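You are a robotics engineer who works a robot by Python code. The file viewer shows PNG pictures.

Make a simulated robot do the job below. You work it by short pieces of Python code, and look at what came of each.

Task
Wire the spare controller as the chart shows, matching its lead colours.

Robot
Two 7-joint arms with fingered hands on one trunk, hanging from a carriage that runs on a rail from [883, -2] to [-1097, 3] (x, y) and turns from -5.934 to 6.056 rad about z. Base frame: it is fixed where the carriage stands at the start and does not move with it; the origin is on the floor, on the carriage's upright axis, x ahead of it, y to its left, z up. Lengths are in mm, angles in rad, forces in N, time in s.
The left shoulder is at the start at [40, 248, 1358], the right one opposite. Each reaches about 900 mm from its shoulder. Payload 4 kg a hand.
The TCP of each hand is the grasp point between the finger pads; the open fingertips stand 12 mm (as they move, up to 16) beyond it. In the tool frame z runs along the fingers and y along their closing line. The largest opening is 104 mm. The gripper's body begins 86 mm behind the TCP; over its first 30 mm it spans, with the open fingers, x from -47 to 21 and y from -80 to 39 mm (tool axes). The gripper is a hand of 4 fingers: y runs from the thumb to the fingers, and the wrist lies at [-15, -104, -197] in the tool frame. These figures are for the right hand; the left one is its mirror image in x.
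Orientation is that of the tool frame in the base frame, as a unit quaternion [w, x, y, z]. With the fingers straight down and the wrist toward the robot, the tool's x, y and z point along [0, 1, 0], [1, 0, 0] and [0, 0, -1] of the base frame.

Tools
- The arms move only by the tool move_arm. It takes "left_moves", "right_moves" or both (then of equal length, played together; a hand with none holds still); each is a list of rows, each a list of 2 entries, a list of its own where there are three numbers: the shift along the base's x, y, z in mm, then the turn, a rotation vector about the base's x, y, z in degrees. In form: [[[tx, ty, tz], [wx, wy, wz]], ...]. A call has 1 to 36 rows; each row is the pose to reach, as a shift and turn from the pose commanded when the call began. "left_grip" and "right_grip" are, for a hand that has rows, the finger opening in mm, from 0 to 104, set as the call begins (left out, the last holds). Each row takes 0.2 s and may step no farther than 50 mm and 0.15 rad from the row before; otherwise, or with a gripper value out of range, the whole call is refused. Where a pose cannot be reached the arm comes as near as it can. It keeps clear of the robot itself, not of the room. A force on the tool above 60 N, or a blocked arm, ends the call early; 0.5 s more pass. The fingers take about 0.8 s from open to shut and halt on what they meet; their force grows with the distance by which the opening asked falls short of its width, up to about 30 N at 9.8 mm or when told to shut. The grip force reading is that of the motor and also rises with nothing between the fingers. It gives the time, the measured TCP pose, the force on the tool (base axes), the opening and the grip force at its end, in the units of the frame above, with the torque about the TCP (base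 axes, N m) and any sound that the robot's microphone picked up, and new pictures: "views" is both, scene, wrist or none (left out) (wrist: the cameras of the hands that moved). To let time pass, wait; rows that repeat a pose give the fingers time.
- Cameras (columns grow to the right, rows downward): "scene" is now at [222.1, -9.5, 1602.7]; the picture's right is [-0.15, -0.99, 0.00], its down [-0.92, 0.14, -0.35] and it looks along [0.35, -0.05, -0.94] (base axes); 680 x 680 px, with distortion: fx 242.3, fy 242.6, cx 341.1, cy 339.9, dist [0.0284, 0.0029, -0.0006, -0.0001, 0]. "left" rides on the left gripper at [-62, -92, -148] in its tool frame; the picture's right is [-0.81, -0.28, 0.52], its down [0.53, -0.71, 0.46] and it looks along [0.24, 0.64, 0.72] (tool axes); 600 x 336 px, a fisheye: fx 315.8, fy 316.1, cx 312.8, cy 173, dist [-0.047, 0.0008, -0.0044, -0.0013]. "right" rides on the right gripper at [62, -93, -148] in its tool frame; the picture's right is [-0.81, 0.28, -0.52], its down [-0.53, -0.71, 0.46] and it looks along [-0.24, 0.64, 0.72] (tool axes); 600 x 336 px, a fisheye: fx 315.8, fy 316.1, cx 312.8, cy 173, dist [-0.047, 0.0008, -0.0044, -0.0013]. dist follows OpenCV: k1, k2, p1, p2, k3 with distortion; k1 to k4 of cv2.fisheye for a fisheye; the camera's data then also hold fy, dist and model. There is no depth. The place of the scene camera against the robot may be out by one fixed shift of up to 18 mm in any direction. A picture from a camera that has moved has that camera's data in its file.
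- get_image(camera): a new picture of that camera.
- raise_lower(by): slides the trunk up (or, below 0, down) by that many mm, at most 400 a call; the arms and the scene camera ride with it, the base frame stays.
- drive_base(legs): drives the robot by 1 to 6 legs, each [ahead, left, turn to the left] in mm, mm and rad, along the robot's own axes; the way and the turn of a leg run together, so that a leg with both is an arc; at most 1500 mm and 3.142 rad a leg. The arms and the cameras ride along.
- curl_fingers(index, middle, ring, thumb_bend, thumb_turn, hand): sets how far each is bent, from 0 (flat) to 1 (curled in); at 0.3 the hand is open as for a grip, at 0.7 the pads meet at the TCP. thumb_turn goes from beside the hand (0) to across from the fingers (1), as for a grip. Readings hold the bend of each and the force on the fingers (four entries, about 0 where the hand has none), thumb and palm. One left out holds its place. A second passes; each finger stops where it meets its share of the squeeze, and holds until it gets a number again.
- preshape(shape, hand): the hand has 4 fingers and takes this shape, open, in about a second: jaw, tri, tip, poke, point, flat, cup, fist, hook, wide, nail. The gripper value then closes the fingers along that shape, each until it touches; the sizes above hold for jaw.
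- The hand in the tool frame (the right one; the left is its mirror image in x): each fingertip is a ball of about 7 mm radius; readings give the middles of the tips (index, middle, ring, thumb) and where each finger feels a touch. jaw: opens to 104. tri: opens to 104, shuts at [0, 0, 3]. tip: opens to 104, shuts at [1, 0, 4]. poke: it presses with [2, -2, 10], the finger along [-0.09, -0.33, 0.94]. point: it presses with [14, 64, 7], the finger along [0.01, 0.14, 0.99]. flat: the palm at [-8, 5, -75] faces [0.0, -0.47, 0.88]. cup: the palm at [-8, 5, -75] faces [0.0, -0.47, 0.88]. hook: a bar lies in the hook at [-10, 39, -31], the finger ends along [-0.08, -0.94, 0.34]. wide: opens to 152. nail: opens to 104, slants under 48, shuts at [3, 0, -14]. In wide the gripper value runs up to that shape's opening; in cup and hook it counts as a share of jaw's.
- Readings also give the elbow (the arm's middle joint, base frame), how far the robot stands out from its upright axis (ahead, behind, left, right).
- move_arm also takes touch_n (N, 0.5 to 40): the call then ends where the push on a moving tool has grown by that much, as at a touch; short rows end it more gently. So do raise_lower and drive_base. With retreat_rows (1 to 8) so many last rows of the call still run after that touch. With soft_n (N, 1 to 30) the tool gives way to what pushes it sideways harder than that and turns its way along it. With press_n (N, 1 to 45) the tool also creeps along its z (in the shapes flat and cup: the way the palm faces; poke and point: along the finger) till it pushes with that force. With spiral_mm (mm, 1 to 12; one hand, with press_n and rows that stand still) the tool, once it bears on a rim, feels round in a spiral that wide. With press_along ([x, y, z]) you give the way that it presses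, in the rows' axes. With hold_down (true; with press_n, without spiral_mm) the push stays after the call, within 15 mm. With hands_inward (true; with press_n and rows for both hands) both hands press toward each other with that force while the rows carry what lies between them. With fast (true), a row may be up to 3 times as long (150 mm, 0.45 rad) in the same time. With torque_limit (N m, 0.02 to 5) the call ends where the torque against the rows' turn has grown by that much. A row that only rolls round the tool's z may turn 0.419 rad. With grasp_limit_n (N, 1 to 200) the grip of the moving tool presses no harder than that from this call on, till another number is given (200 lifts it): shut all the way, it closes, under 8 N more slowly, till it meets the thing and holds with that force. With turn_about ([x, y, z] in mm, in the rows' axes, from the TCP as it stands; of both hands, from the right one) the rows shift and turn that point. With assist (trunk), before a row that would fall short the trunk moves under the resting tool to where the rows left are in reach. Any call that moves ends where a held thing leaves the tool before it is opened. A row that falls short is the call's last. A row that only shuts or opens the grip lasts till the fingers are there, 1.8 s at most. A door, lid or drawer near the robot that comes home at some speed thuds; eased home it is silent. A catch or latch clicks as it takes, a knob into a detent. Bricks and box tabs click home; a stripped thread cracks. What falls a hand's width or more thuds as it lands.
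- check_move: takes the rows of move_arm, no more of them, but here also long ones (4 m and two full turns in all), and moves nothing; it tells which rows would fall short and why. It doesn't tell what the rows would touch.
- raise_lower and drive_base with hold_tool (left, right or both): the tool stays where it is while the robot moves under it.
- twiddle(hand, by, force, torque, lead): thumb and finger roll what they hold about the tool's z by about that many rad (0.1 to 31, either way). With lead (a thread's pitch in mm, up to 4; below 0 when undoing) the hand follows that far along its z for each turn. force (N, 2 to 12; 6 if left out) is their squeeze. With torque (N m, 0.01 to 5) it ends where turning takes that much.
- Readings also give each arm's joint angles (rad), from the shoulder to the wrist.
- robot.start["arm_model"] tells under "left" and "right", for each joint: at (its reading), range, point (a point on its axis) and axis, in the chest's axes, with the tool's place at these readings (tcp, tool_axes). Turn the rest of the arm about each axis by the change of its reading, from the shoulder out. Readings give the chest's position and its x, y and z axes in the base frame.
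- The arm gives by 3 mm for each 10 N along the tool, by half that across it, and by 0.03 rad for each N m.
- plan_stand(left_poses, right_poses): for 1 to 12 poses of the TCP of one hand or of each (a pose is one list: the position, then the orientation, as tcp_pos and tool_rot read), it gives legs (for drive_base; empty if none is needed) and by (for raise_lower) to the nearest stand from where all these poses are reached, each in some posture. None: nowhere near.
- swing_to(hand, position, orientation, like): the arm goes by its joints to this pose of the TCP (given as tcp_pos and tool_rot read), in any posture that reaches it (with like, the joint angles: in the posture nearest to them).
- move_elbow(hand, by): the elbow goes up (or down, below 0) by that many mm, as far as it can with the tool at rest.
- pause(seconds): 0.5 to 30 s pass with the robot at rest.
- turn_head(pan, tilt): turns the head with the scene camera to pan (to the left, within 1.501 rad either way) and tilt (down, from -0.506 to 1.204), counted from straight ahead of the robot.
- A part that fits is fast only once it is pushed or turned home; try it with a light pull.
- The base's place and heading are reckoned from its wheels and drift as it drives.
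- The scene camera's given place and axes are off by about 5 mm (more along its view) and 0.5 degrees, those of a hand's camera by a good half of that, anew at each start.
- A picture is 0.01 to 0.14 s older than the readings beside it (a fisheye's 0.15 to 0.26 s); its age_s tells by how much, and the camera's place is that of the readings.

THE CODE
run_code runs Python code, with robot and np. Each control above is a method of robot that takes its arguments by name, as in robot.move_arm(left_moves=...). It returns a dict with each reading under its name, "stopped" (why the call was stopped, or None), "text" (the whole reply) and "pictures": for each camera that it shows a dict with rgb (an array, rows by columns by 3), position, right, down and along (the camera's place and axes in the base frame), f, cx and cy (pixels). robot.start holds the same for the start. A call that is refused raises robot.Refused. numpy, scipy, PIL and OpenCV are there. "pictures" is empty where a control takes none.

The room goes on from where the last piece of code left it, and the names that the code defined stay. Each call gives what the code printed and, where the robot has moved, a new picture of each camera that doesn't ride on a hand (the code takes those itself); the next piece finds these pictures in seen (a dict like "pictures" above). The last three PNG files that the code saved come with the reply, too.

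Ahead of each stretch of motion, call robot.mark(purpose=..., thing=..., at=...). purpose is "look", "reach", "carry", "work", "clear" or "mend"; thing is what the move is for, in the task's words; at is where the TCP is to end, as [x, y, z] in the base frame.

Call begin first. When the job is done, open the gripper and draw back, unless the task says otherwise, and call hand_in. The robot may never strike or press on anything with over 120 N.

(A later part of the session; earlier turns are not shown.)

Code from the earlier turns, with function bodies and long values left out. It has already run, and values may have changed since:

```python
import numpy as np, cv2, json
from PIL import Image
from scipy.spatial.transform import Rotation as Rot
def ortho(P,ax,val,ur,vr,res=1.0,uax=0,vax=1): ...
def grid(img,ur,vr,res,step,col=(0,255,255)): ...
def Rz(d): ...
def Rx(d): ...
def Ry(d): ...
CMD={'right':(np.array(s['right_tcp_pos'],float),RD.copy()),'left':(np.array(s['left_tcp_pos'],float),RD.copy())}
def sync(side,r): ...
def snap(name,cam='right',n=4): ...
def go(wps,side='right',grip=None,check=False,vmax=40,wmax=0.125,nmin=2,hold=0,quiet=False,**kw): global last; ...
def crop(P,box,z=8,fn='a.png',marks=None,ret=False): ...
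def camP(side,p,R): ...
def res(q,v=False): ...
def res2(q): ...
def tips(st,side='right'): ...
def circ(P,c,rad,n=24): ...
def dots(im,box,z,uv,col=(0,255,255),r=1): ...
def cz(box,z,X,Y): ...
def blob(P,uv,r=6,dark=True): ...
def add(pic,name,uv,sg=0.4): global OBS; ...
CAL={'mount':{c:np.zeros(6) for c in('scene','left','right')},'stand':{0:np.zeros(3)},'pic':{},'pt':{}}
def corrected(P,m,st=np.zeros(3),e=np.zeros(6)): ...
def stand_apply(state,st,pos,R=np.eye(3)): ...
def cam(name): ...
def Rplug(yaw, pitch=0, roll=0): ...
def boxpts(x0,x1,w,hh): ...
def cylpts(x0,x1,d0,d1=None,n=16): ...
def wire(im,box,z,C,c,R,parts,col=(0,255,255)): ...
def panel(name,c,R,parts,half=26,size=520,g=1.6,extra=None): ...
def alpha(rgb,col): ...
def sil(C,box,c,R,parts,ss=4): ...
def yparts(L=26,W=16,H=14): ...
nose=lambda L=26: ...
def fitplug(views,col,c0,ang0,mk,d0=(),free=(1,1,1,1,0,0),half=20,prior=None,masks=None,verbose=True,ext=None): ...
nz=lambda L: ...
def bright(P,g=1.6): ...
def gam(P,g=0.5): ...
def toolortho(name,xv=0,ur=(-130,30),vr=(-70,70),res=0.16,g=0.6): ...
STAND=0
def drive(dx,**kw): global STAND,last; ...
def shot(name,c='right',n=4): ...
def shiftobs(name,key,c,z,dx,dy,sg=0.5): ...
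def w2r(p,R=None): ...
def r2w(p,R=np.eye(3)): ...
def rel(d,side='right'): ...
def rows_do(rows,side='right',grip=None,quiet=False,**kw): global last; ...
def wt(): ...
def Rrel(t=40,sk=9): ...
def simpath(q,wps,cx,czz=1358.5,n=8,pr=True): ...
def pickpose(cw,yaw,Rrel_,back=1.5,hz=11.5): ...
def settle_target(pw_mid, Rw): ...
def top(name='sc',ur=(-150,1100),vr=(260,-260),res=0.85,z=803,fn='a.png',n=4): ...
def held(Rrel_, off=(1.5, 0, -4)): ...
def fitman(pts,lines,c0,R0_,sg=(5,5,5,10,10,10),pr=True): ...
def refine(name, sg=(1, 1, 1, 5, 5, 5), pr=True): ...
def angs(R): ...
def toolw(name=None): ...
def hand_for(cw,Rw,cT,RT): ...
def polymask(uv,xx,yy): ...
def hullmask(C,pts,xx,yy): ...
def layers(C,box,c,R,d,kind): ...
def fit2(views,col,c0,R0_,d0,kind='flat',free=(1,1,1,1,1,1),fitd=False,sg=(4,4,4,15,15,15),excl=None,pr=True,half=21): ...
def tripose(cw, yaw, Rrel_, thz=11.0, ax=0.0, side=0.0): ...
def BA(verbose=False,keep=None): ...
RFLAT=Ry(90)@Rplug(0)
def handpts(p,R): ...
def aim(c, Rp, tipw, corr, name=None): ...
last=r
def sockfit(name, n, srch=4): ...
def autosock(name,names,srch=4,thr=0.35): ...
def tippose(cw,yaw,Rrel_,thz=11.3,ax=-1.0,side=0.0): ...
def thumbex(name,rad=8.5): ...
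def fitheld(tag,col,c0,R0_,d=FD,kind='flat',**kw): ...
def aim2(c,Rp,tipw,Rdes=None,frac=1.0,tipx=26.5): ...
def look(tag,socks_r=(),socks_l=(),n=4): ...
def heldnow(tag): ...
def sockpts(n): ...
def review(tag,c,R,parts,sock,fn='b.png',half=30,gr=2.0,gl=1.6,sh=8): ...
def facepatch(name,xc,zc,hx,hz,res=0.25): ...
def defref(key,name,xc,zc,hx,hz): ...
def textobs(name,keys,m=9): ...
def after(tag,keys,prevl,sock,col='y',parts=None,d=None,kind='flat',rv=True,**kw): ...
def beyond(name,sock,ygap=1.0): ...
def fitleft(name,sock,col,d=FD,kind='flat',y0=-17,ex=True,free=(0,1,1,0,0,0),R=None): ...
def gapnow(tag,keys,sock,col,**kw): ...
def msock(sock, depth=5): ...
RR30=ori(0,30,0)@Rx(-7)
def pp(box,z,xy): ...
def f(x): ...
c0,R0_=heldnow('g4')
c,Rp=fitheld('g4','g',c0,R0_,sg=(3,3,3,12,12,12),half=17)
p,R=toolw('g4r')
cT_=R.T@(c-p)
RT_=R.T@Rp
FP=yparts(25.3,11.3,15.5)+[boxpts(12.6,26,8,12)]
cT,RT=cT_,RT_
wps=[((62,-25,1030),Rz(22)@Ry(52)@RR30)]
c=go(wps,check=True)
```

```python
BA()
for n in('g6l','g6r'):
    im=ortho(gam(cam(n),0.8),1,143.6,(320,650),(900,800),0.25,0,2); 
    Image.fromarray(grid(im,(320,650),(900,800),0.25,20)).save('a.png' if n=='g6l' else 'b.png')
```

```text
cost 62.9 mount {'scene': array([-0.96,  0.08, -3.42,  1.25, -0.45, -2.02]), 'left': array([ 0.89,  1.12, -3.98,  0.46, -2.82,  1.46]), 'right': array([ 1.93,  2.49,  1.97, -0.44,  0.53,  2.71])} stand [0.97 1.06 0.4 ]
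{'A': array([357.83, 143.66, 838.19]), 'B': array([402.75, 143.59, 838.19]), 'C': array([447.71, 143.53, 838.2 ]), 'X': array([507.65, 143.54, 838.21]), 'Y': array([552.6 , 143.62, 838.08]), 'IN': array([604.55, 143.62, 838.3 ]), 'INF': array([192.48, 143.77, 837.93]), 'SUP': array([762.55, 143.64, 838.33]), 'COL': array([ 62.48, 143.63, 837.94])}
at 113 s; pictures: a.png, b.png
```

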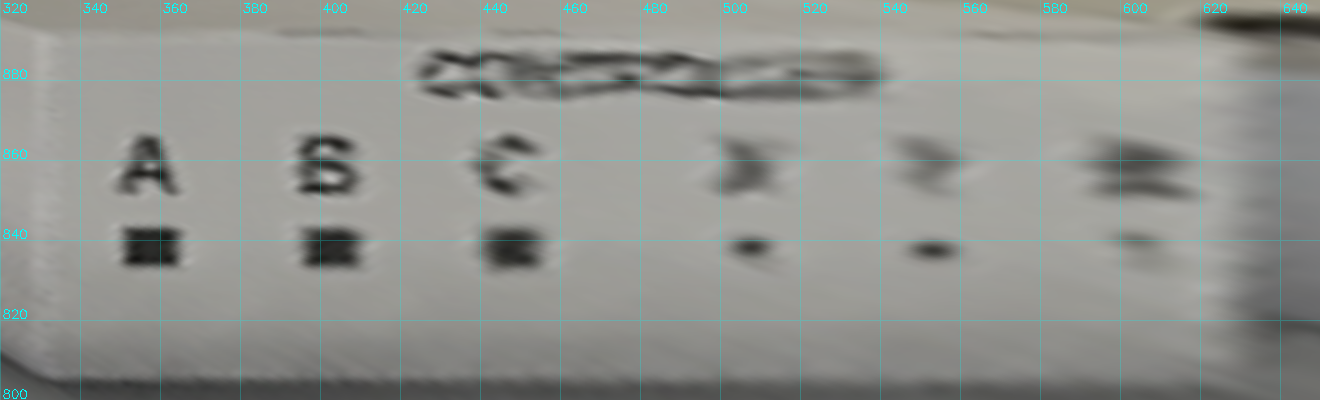

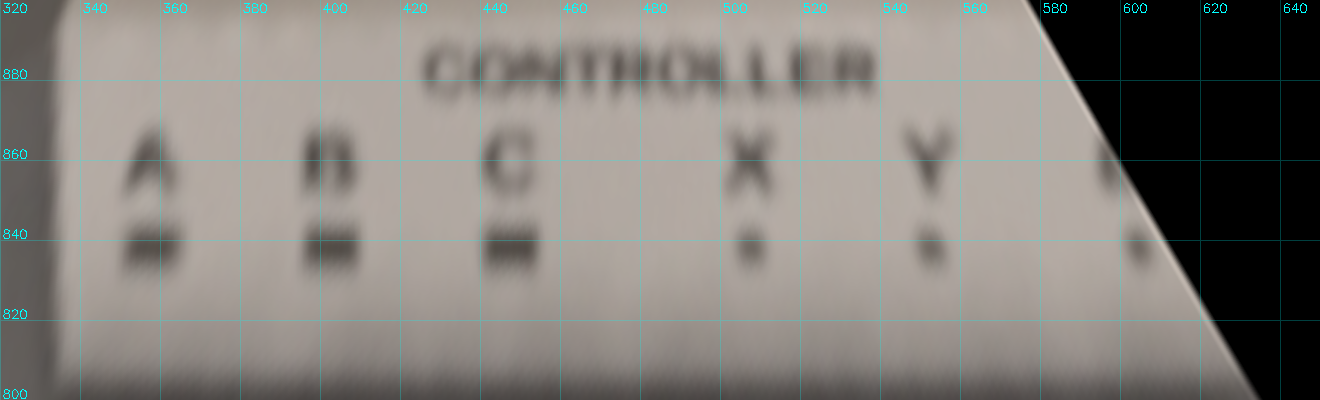

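```python
refine('g6l')
for k,xc in(('Atl',357.5),('Btl',402),('Ctl',447)): defref(k,'g6l',xc,859,11,10)
SA=CAL['pt']['A']
pp_,Rp_=hand_for(SA+[0,-46,5],RFLAT,cT,RT); print(pp_)
wps=[((400,25,935),Rz(8)@Ry(76)@RR30),(pp_+[6,-14,16],Rp_),(pp_,Rp_)]
c=go(wps,check=True)
if 'every row' in c['text']:
    r=go(wps,vmax=28,wmax=0.1,hold=1)
    look('g7',('A','B'),('A','B','C')); textobs('g7l',['Atl','Btl','Ctl']); refine('g7l')
    c0,R0_=heldnow('g7')
    c,Rp=fitheld('g7','g',c0,R0_,sg=(3,3,3,8,8,8),half=17); print(c-SA,angs(Rp))
    review('g7',c,Rp,FP,'A',fn='a.png',sh=14,half=36)
    top('sc',ur=(-150,800),res=0.7,fn='b.png')
```

```text
g6l pic err [ 0.04 -0.02  0.07  0.16  1.83  0.61] res px [ 0.1 -0.  -0.1 -0.  -0.1  0.  -0.  -0.  -0.3  0.2  0.5 -0.2]
[360.38  90.87 840.03]
8 rows: every row is in reach
right fingertips at the last pose, as now bent (base frame): [[359.0, 95.0, 831.0], [409.0, 54.0, 844.0], [407.0, 37.0, 846.0], [359.0, 93.0, 853.0]]
time 115.8
stopped None
right_tcp_pos [361.7, 91.7, 840.7]
right_tool_rot [-0.602, 0.613, 0.368, -0.355]
right_contact_force [0.0, 0.8, -0.7]
right_ft_torque [-0.03, 0.01, -0.03]
right_grip_width 8.6
right_gripper_force 16.3
right_bend [0.67, 1.0, 1.0, 0.66, 1.0]
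right_finger forces [15.4, 0.1, 0.0, 0.1, 15.5, 0.0]
right_fingertips [[3.5, 9.6, 4.1], [-9.4, -2.6, -58.7], [-25.5, -4.6, -66.5], [2.2, -11.1, 3.5]]
right_joint angles [0.654, 0.082, -1.285, 0.93, 1.599, -1.464, 1.14]
right_elbow [313.2, -245.6, 1108.3]
chest position [66.3, 0.2, 1359.8]
robot x, y, heading [69.2, -0.1, 0.001]
stands out [522.0, 296.0, 353.0, 325.0]
* right_touch [[2.5, 5.9, 4.0], None, None, [2.2, -6.4, 2.7]]
* right joints allow a turn about the tool's z of [0.524, -1.571]
cmd [360.38  90.87 840.03] rot err deg [ 0.12 -0.12 -0.13]
g7r: A [-1.3 -1.6] q0.02 ; B [-1.6 -1.6] q0.02 ; 
g7r pic err [-0.15 -0.69  0.12 -1.42  2.7   1.74] res px [-0.   0.1  0.  -0. ]
g7l: A [-0.5  0.1] q0.02 ; B [-0.4  0.1] q0.03 ; C [-0.4  0. ] q0.03 ; 
g7l pic err [-0.1  -0.02 -0.2  -0.68  0.66  0.45] res px [ 0.1 -0.  -0.  -0.  -0.   0. ]
g7l Atl [ 0.  0. -0.] ncc 0.99 ; g7l Btl [ 0.25  0.   -0.  ] ncc 0.98 ; g7l Ctl [ 0.25  0.   -0.  ] ncc 0.97 ; 
g7l pic err [-0.02 -0.01 -0.18 -1.01  0.69  0.69] res px [ 0. -0. -0. -0. -0. -0. -0. -0.  0.  0.  0.  0.]
c [354.9   98.66 843.13] moved [-0.87 -0.16 -0.74  2.48  0.87 -0.26] dims (25.3, 11.3, 15.5) cost 3.7
[ -2.92 -45.     4.94] [-0.2  2.4 -0.9]
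at 116 s; pictures: scene, a.png, b.png
```

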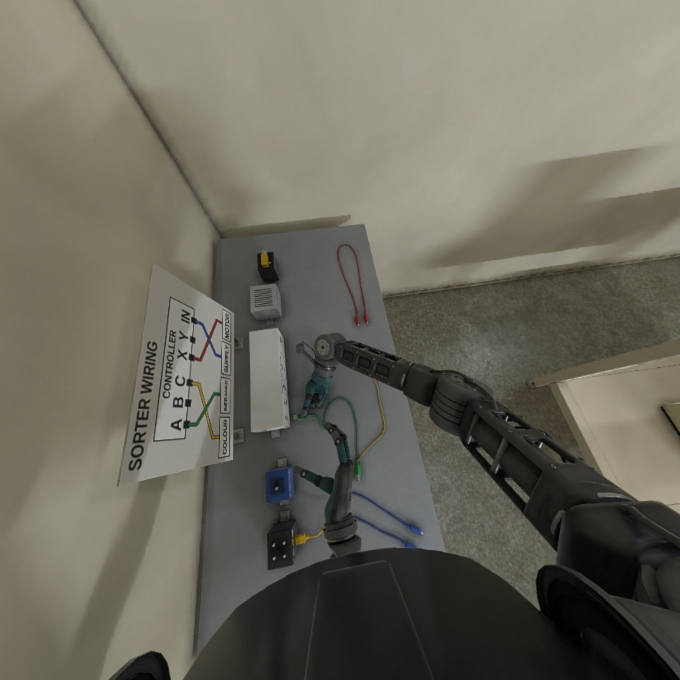

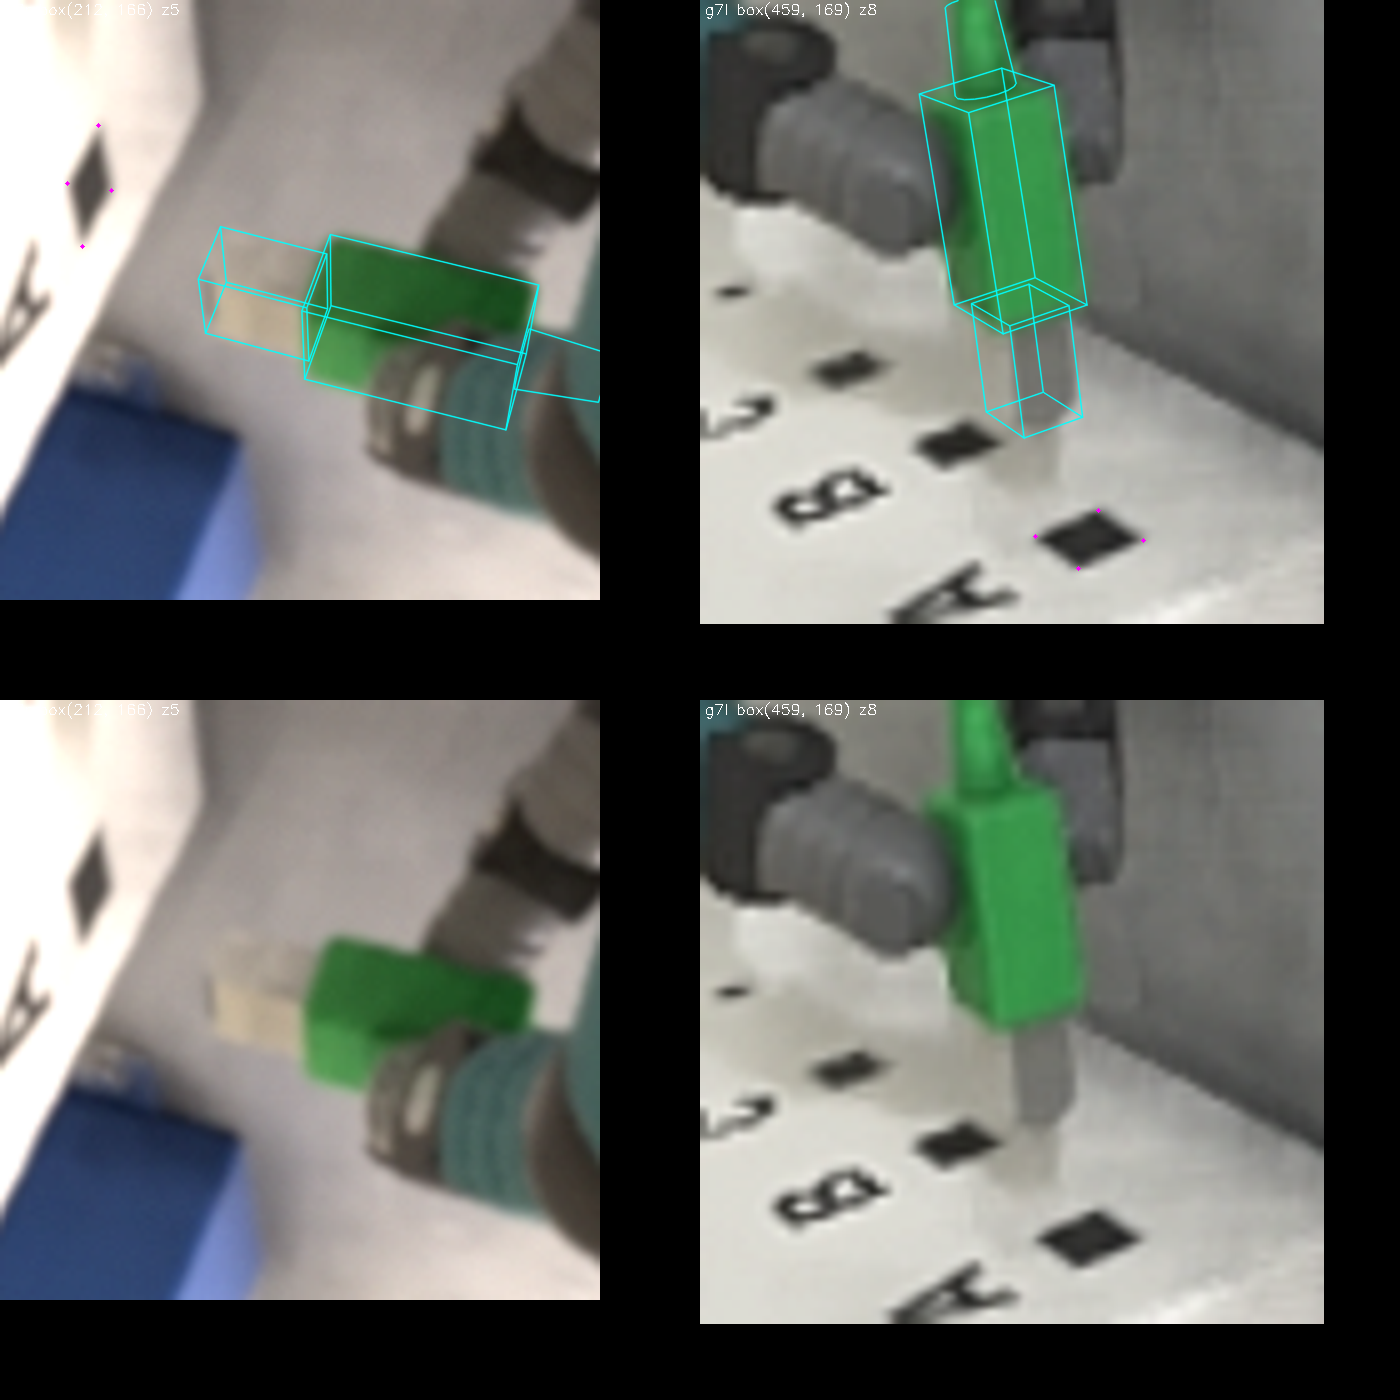

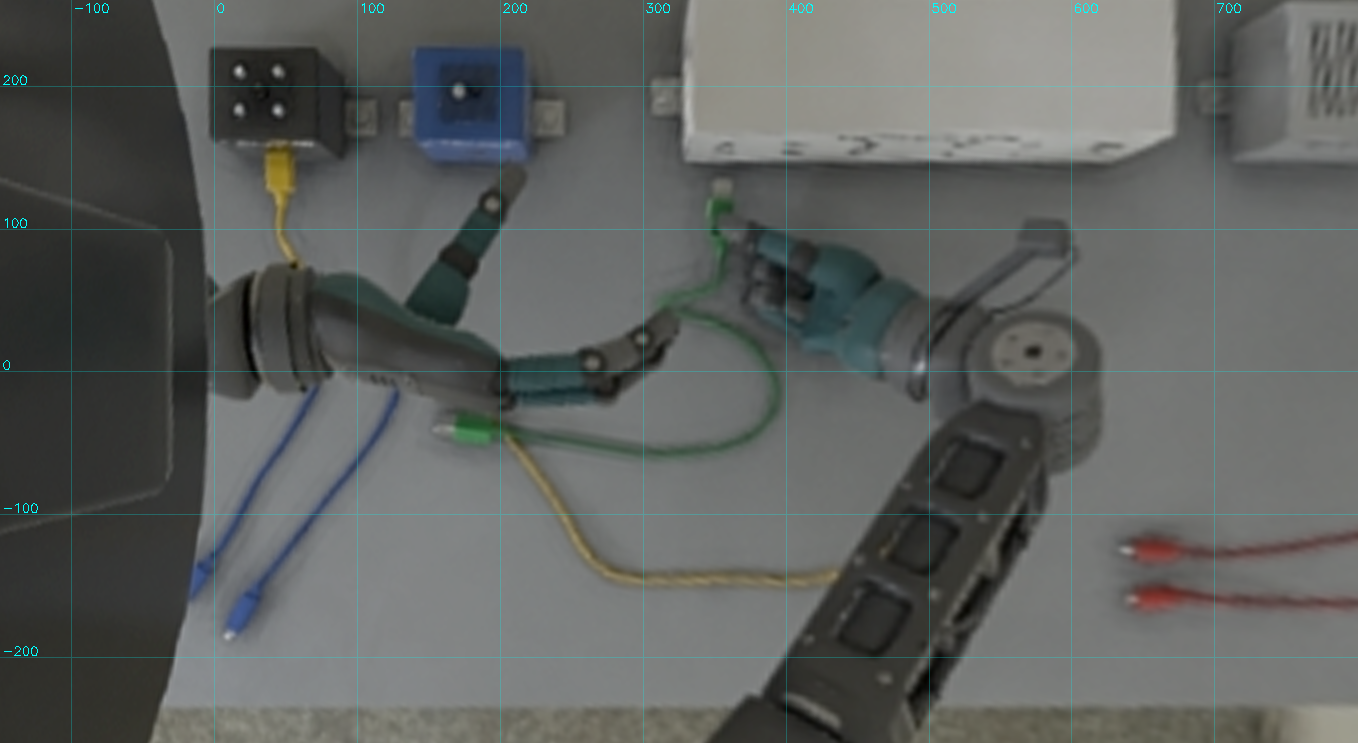

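```python
for k,xc in(('Atr',357.5),('Btr',402)): defref(k,'g7r',xc,859,11,10)
p,R=toolw('g7r'); cT=R.T@(c-p); RT=R.T@Rp; print(cT)
t=aim2(c,Rp,SA+[0,-3,0.2],RFLAT,0.8)
r=go([t],vmax=7,hold=1,quiet=True); print(last['right_contact_force'],last['right_fingertips'])
look('g8',('B',),('B','C')); textobs('g8l',['Atl','Btl','Ctl']); refine('g8l'); textobs('g8r',['Atr','Btr']); refine('g8r')
c0,R0_=heldnow('g8')
c,Rp=fitheld('g8','g',c0,R0_,sg=(2,2,2,5,5,5),half=17); print('tip',c+Rp[:,0]*26.5-SA,angs(Rp))
review('g8',c,Rp,FP,'A',fn='a.png',sh=14,half=26)
```

```text
[ 2.75 -2.55  6.37]
[0.6, 0.4, 2.4] [[3.5, 9.6, 4.1], [-9.4, -2.6, -58.7], [-25.5, -4.6, -66.5], [2.2, -11.1, 3.5]]
g8r: B [-2.6 -0.3] q0.01 ; 
g8r pic err [-0.13 -0.78 -0.23 -2.13 -0.35  2.29] res px [0. 0.]
g8l: B [1.5 0.6] q0.03 ; C [1.5 0.5] q0.03 ; 
g8l pic err [ 0.21 -0.26  0.29  0.2  -3.53 -2.12] res px [-0.  -0.1 -0.   0. ]
g8l Atl [-0.75  0.   -0.5 ] ncc 0.97 ; g8l Btl [-0.25  0.   -0.25] ncc 0.98 ; g8l Ctl [ 0.  0. -0.] ncc 0.91 ; 
g8l pic err [ 0.69 -0.45  0.98  1.82 -1.2  -1.99] res px [ 0.2 -0.1  0.1  0.  -0.4 -0.1 -0.1  0.   0.1  0. ]
g8r Atr [ 0.5  0.  -0.5] ncc 0.96 ; g8r Btr [ 0.25  0.   -0.  ] ncc 0.99 ; 
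g8r pic err [ 1.13 -1.43  0.14 -1.1   3.54  1.61] res px [-0.  -0.2 -0.1  0.3  0.1 -0. ]
c [358.21 113.23 838.59] moved [-0.3  -0.01 -0.19  0.93 -0.82 -0.72] dims (25.3, 11.3, 15.5) cost 3.0
tip [ 0.86 -3.95  1.02] [-1.   1.3  0.8]
at 117 s; pictures: scene, a.png
```

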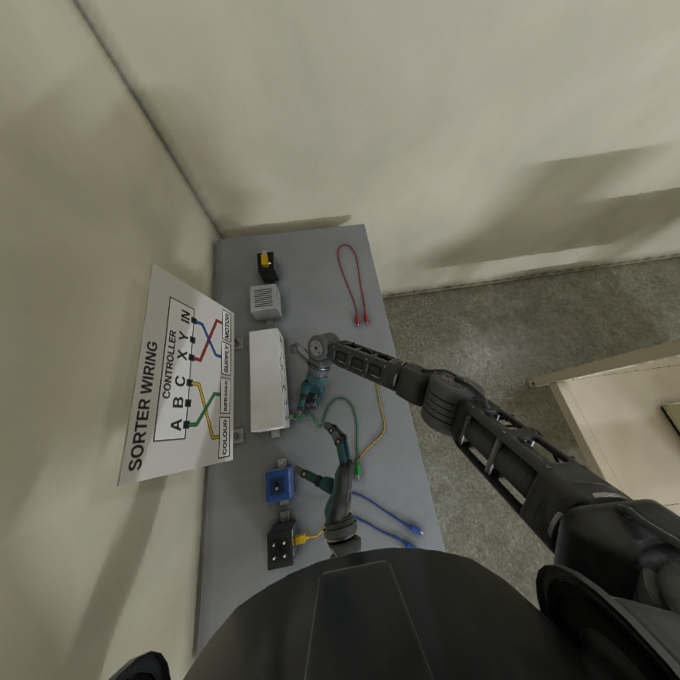

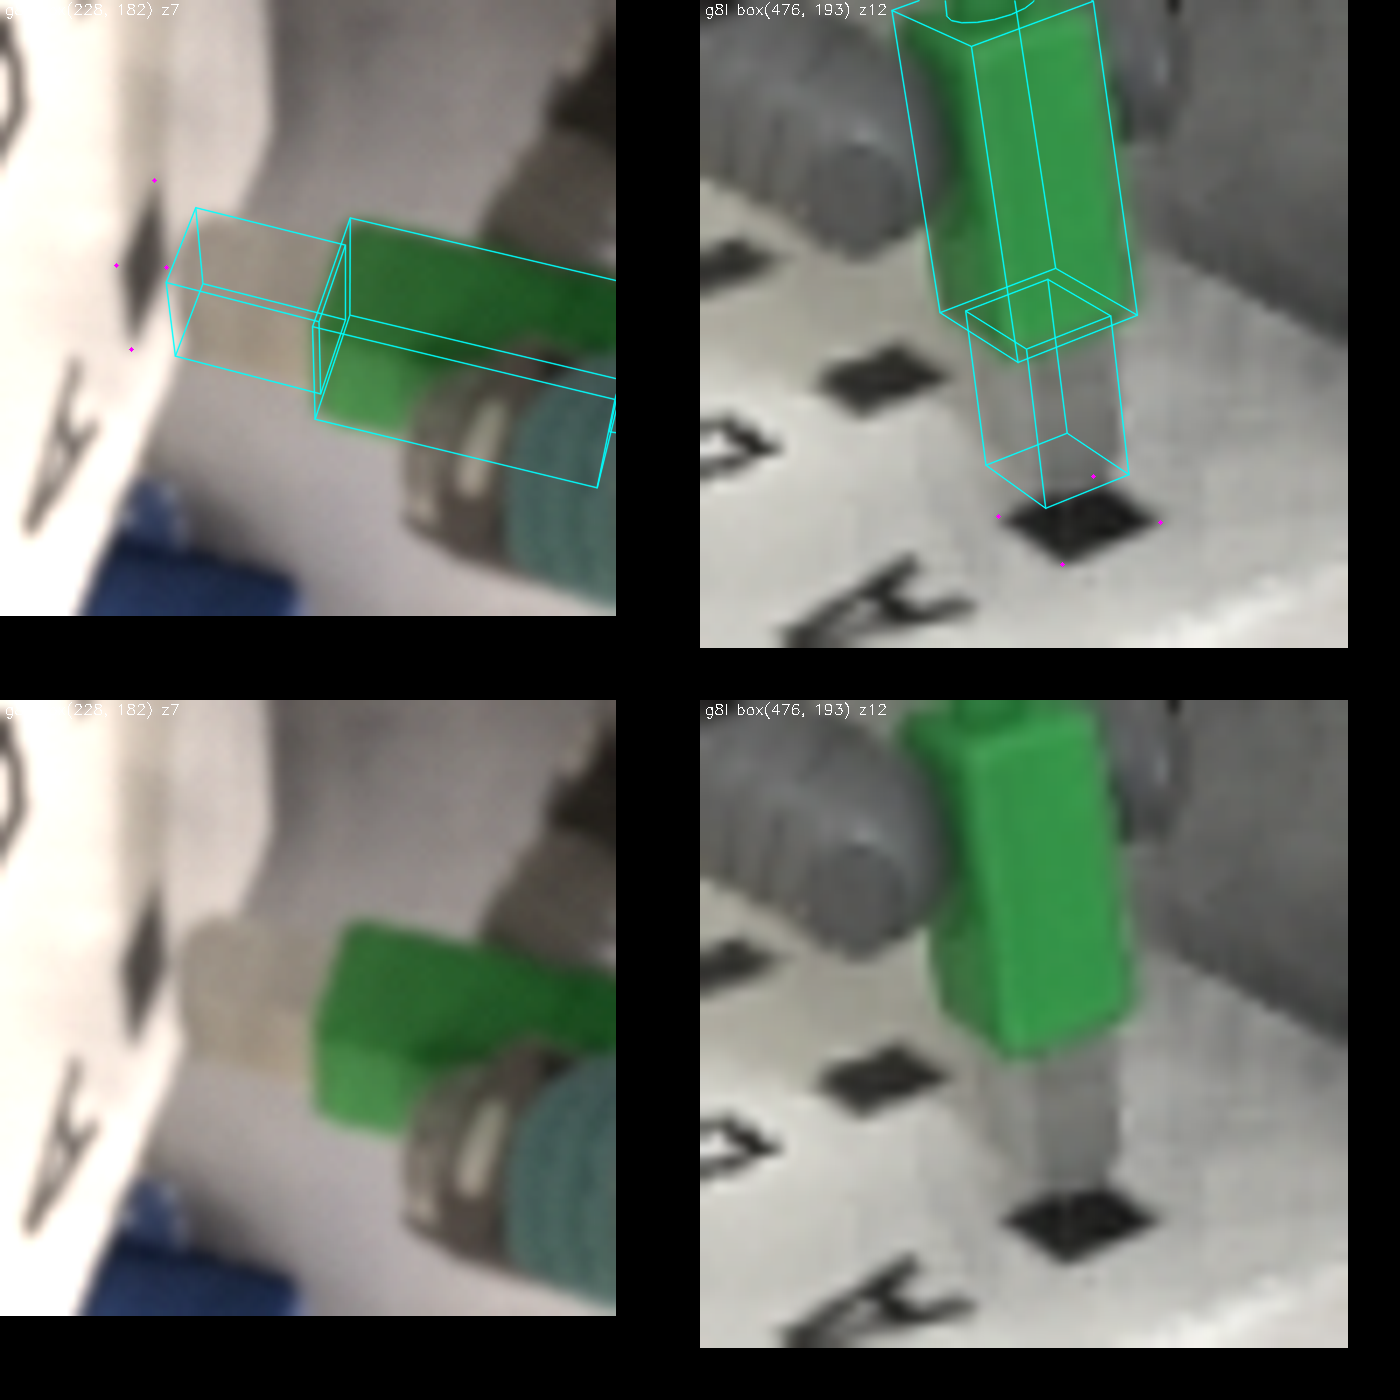

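```python
print(last['text'])
Image.fromarray(crop(bright(cam('g8l'),1.6),(400,70,560,250),6,ret=True)).save('a.png')
```

```text
time: 117.0
left_tcp_pos: [270.6, 58.5, 989.1]
left_tool_rot: [-0.163, 0.71, 0.327, 0.602]
left_contact_force: [0.2, 0.0, -0.2]
left_ft_torque: [-0.02, 0.01, -0.02]
left_grip_width: 104.0
left_gripper_force: 0.0
left_shape: jaw
left_bend: [0.3, 0.3, 0.3, 0.3, 0.97]
left_finger forces: [0.0, 0.1, 0.0, 0.1, 0.1, 0.1]
left_fingertips: [[-6.3, 57.2, 2.6], [11.3, 59.7, 3.7], [27.7, 59.9, -0.6], [0.5, -59.0, 1.8]]
left_joint angles: [-0.955, 0.161, -0.841, 2.046, 0.848, 0.93, -2.574]
left_elbow: [-146.5, 279.0, 1155.1]
right_tcp_pos: [365.5, 106.4, 836.0]
right_tool_rot: [-0.589, 0.626, 0.366, -0.358]
right_contact_force: [0.6, 0.4, 2.4]
right_ft_torque: [-0.2, -0.23, 0.01]
right_grip_width: 8.6
right_gripper_force: 17.0
right_shape: tip
right_bend: [0.67, 1.0, 1.0, 0.66, 1.0]
right_finger forces: [15.5, 3.9, 0.1, 0.0, 15.5, 0.1]
right_fingertips: [[3.5, 9.6, 4.1], [-9.4, -2.6, -58.7], [-25.5, -4.6, -66.5], [2.2, -11.1, 3.5]]
right_touch: [[1.7, 5.8, 4.2], [-8.5, 40.2, -75.4], -, [1.6, -7.6, 3.5]]
right_joint angles: [0.67, 0.028, -1.295, 0.873, 1.574, -1.456, 1.164]
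right_elbow: [315.1, -225.6, 1109.5]
right joints allow a turn about the tool's z of: [0.349, -1.571]
trunk travel left (down, up): [-481.0, 282.0]
robot x, y, heading: [69.2, -0.1, 0.001]
stands out: [524.0, 296.0, 353.0, 312.0]
chest position: [66.4, 0.2, 1359.9]
chest axes: [[1.0, -0.0032, 0.0001], [0.0032, 1.0, 0.0], [-0.0001, 0.0, 1.0]]
head pan, tilt: [-0.152, 1.21]
at 117 s; pictures: a.png
```

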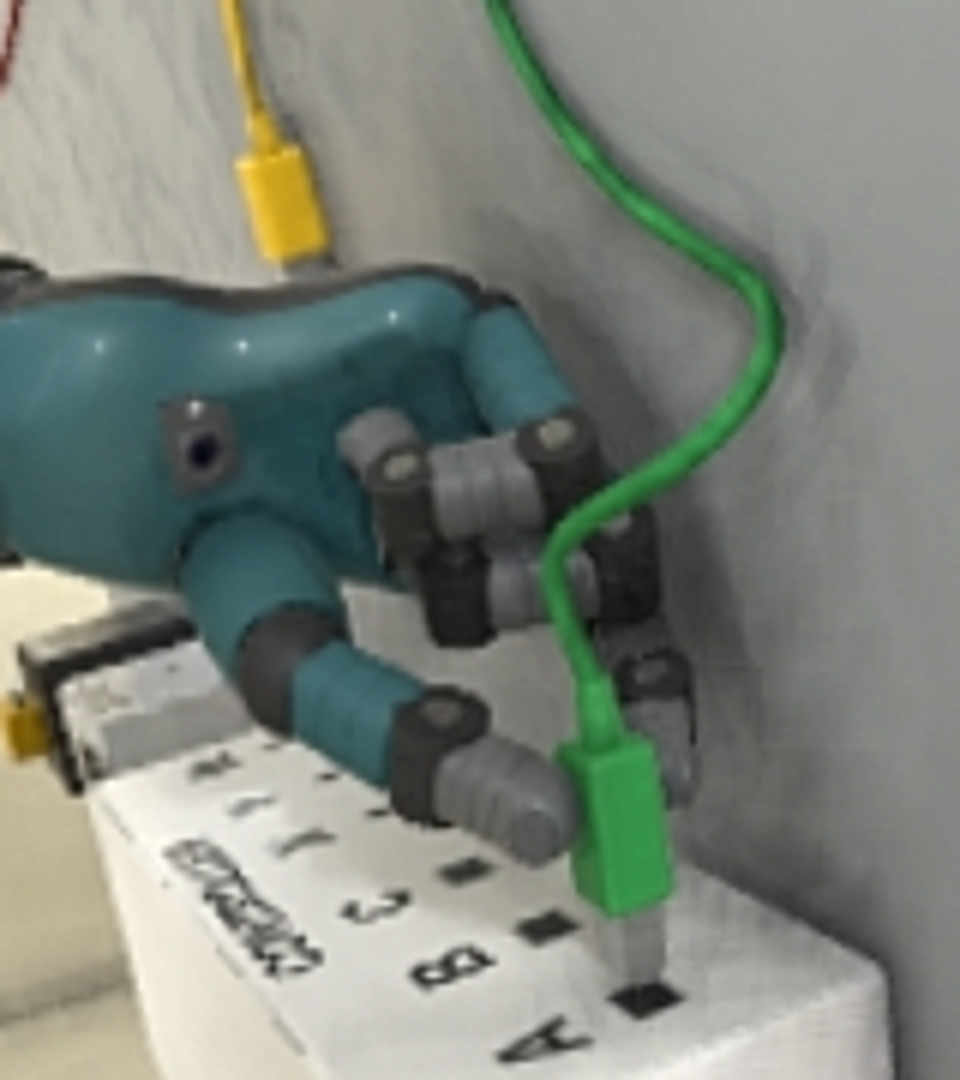

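```python
robot.mark(purpose='work',thing='green lead, push plug into port A',at=[364,124,837])
p,R=toolw('g8r'); cT=R.T@(c-p); RT=R.T@Rp
Rdes=Ry(-3.2)@Rot.from_rotvec(Rot.from_matrix(RFLAT@Rp.T).as_rotvec()*[0.5,0,0.5]).as_matrix()@Rp
t=aim2(c,Rp,SA+[0.2,-2.5,0.8],Rdes,1.0)
p0,R0c=CMD['right']; dR=np.degrees(Rot.from_matrix(t[1]@R0c.T).as_rotvec()); d0=t[0]-p0; print(d0,dR)
rows=[[d0,dR]]+[[d0+[0,y,0],dR] for y in(1.5,3.5,6,8.5,11,13.5,16)]
r=rows_do(rows,touch_n=6,quiet=True); print(last['stopped'],last['right_tcp_pos'],CMD['right'][0],last['right_contact_force'],last['right_finger forces'],last.get('heard')); msock('A')
c,Rp=gapnow('g9',['Atl','Btl','Ctl'],'A','g')
textobs('g9r',['Atr','Btr']); refine('g9r',pr=False)
review('g9',c,Rp,FP,'A',fn='a.png',sh=8,half=26)
```

```text
[-0.23  1.49  0.61] [-0.68 -3.2   0.5 ]
stopped in row 8 (right hand): the force on the tool changed by as much as was asked; the commanded pose now lies on the row's line, as far along as the tool got [364.3, 117.3, 835.6] [364.3 117.3 835.6] [-0.6, 0.1, 0.6] [15.8, 0.0, 0.1, 0.0, 15.8, 0.0] None
F on plug [ 0.6 -0.1 -0.6] M about nose [18. 13. -3.]
g9l Atl [-2.75  0.   -1.25] ncc 0.95 ; g9l Btl [-3.  0. -1.] ncc 0.93 ; g9l Ctl [-3.25  0.   -0.75] ncc 0.85 ; 
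g9l centre-socket [  0.   -19.46  -0.49] [-0.   0.7 -0.5] gap 6.5
g9r Atr [4.5  0.   2.25] ncc 0.89 ; g9r Btr [3.  0.  2.5] ncc 0.91 ;
at 119 s; pictures: scene, a.png
```

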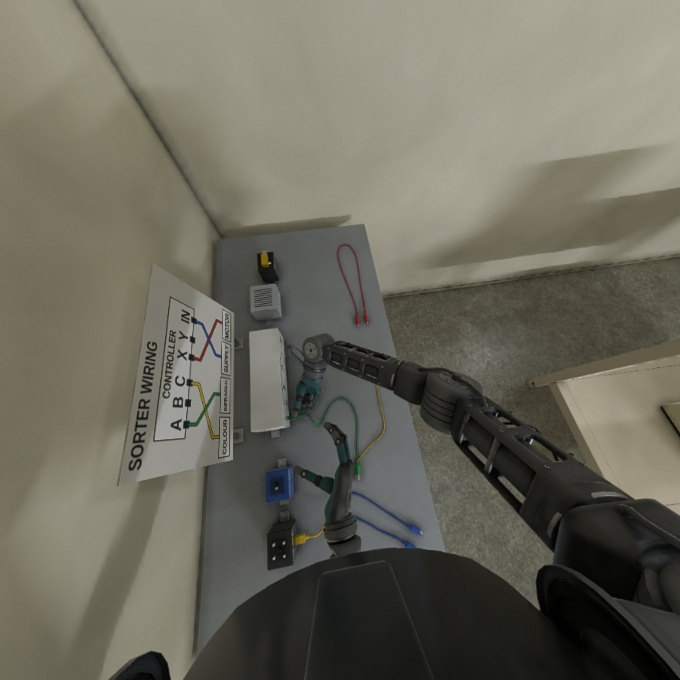

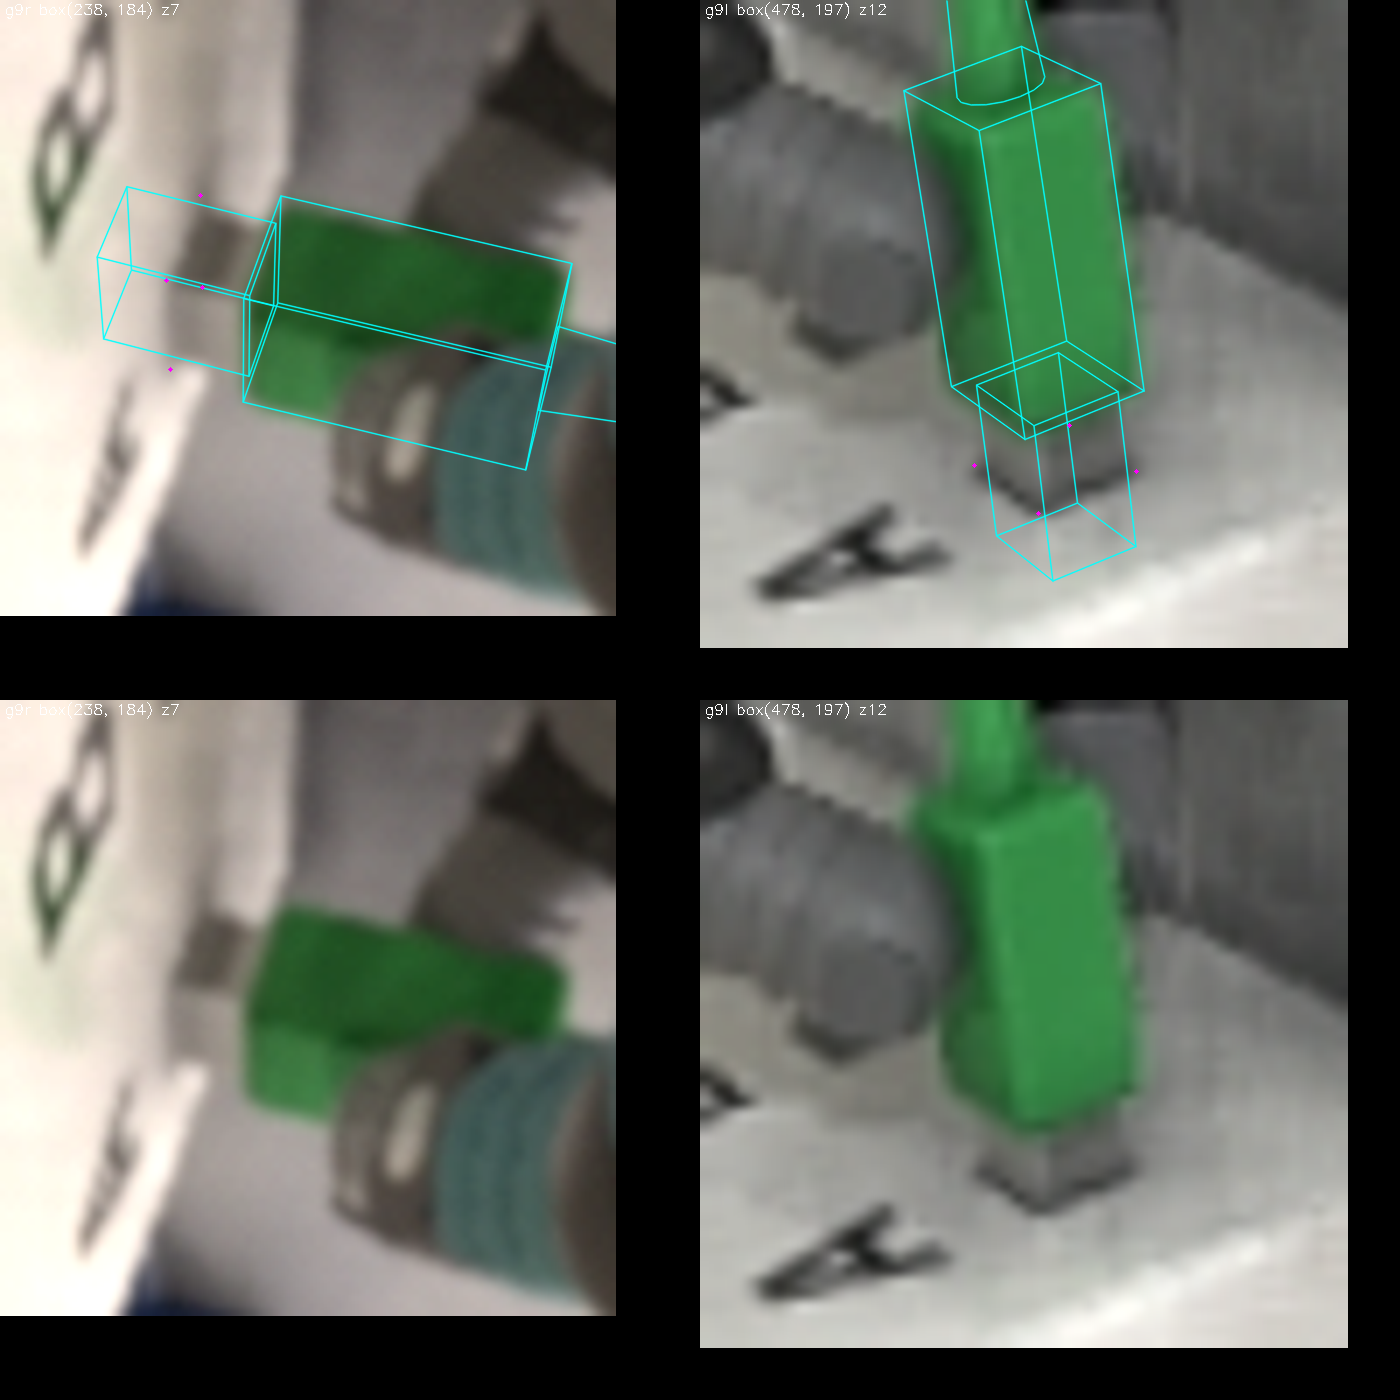

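```python
def push(rows,sock,**kw):
    r=rows_do([[(x,y,z),(0,0,0)] for x,y,z in rows],quiet=True,**kw)
    print('stopped',last['stopped'],'| heard',last.get('heard'),'| tcp',last['right_tcp_pos'],'cmd',CMD['right'][0],'F',last['right_contact_force'],last.get('right_mean force'),'fing',last['right_finger forces'],last['right_fingertips'][0],last['right_fingertips'][3]); msock(sock); return r
push([(0,2,0.1),(0,5,0.7),(0,8,1.4),(0,11,2.1),(0,14,2.8),(0,16.5,3.4),(0,16.5,3.4),(0,16.5,3.4)],'A')
c,Rp=gapnow('g10',['Atl','Btl','Ctl'],'A','g',y0=-15)
textobs('g10r',['Atr','Btr']); refine('g10r',pr=False)
Image.fromarray(np.hstack([panel('g10r',SA+[0,-10,0],Rp,None,half=26,size=700,g=1.6),panel('g10l',SA+[0,-10,0],Rp,None,half=26,size=700,g=1.6)])).save('a.png')
```

```text
stopped None | heard snap | tcp [365.2, 124.6, 837.0] cmd [364.3 133.8 839. ] F [0.5, -11.8, -2.9] [0.57, -12.5, -1.63] fing [18.0, 0.0, 0.1, 0.0, 15.4, 0.0] [1.8, 10.8, 3.6] [-0.3, -10.7, 1.8]
F on plug [-0.57 12.5   1.63] M about nose [ 58. -13.  71.]
g10l Atl [-1.5  0.  -0. ] ncc 0.88 ; g10l Btl [-2.25  0.    0.25] ncc 0.78 ; g10l Ctl [-2.5  0.   1. ] ncc 0.44 REJ; 
g10l centre-socket [  0.   -13.16   0.43] [ 0.  -0.5 -1.6] gap 0.2
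g10r Atr [7.25 0.   3.5 ] ncc 0.70 REJ; g10r Btr [4.5  0.   2.75] ncc 0.77 ;
at 121 s; pictures: scene, a.png
```

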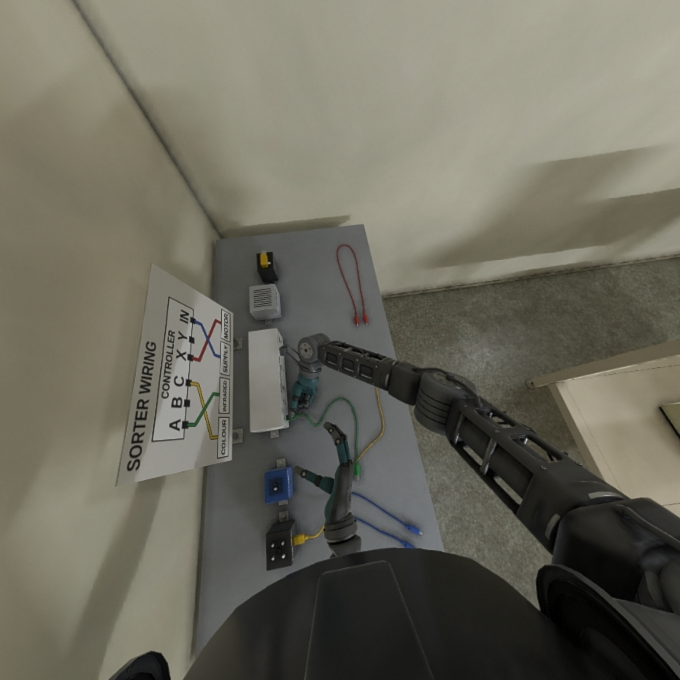

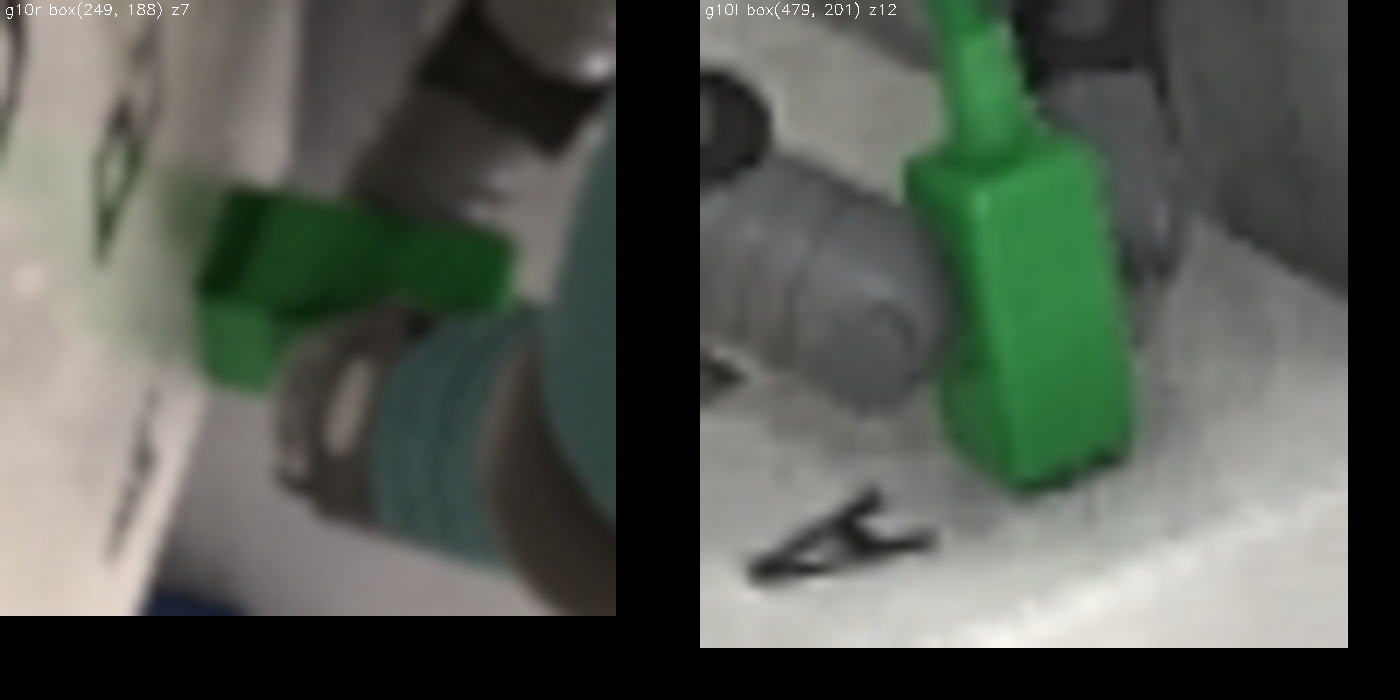

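```python
push([(0,-5,-1.2),(0,-10,-2.4),(0,-13,-3.0),(0,-13,-3.0),(0,-13,-3.0)],'A')
c,Rp=gapnow('g11',['Atl','Btl'],'A','g',y0=-14)
top('sc',ur=(-50,650),res=0.55,fn='b.png')
Image.fromarray(np.hstack([panel('g11r',SA+[0,-10,0],Rp,None,half=26,size=700,g=1.6),panel('g11l',SA+[0,-10,0],Rp,None,half=26,size=700,g=1.6)])).save('a.png')
```

```text
stopped None | heard None | tcp [362.5, 121.9, 836.0] cmd [364.3 120.8 836. ] F [0.0, 2.5, -1.1] [-0.17, 1.98, -1.28] fing [15.7, 0.1, 0.1, 0.1, 14.8, 0.1] [1.8, 10.8, 3.6] [3.2, -10.8, 1.7]
F on plug [ 0.17 -1.98  1.28] M about nose [-27.   2.   3.]
g11l Atl [-1.75  0.   -0.  ] ncc 0.90 ; g11l Btl [-2.    0.    0.25] ncc 0.81 ; 
g11l centre-socket [  0.   -12.68   0.46] [ 0.  -1.1 -1.1] gap -0.3
at 122 s; pictures: scene, b.png, a.png
```

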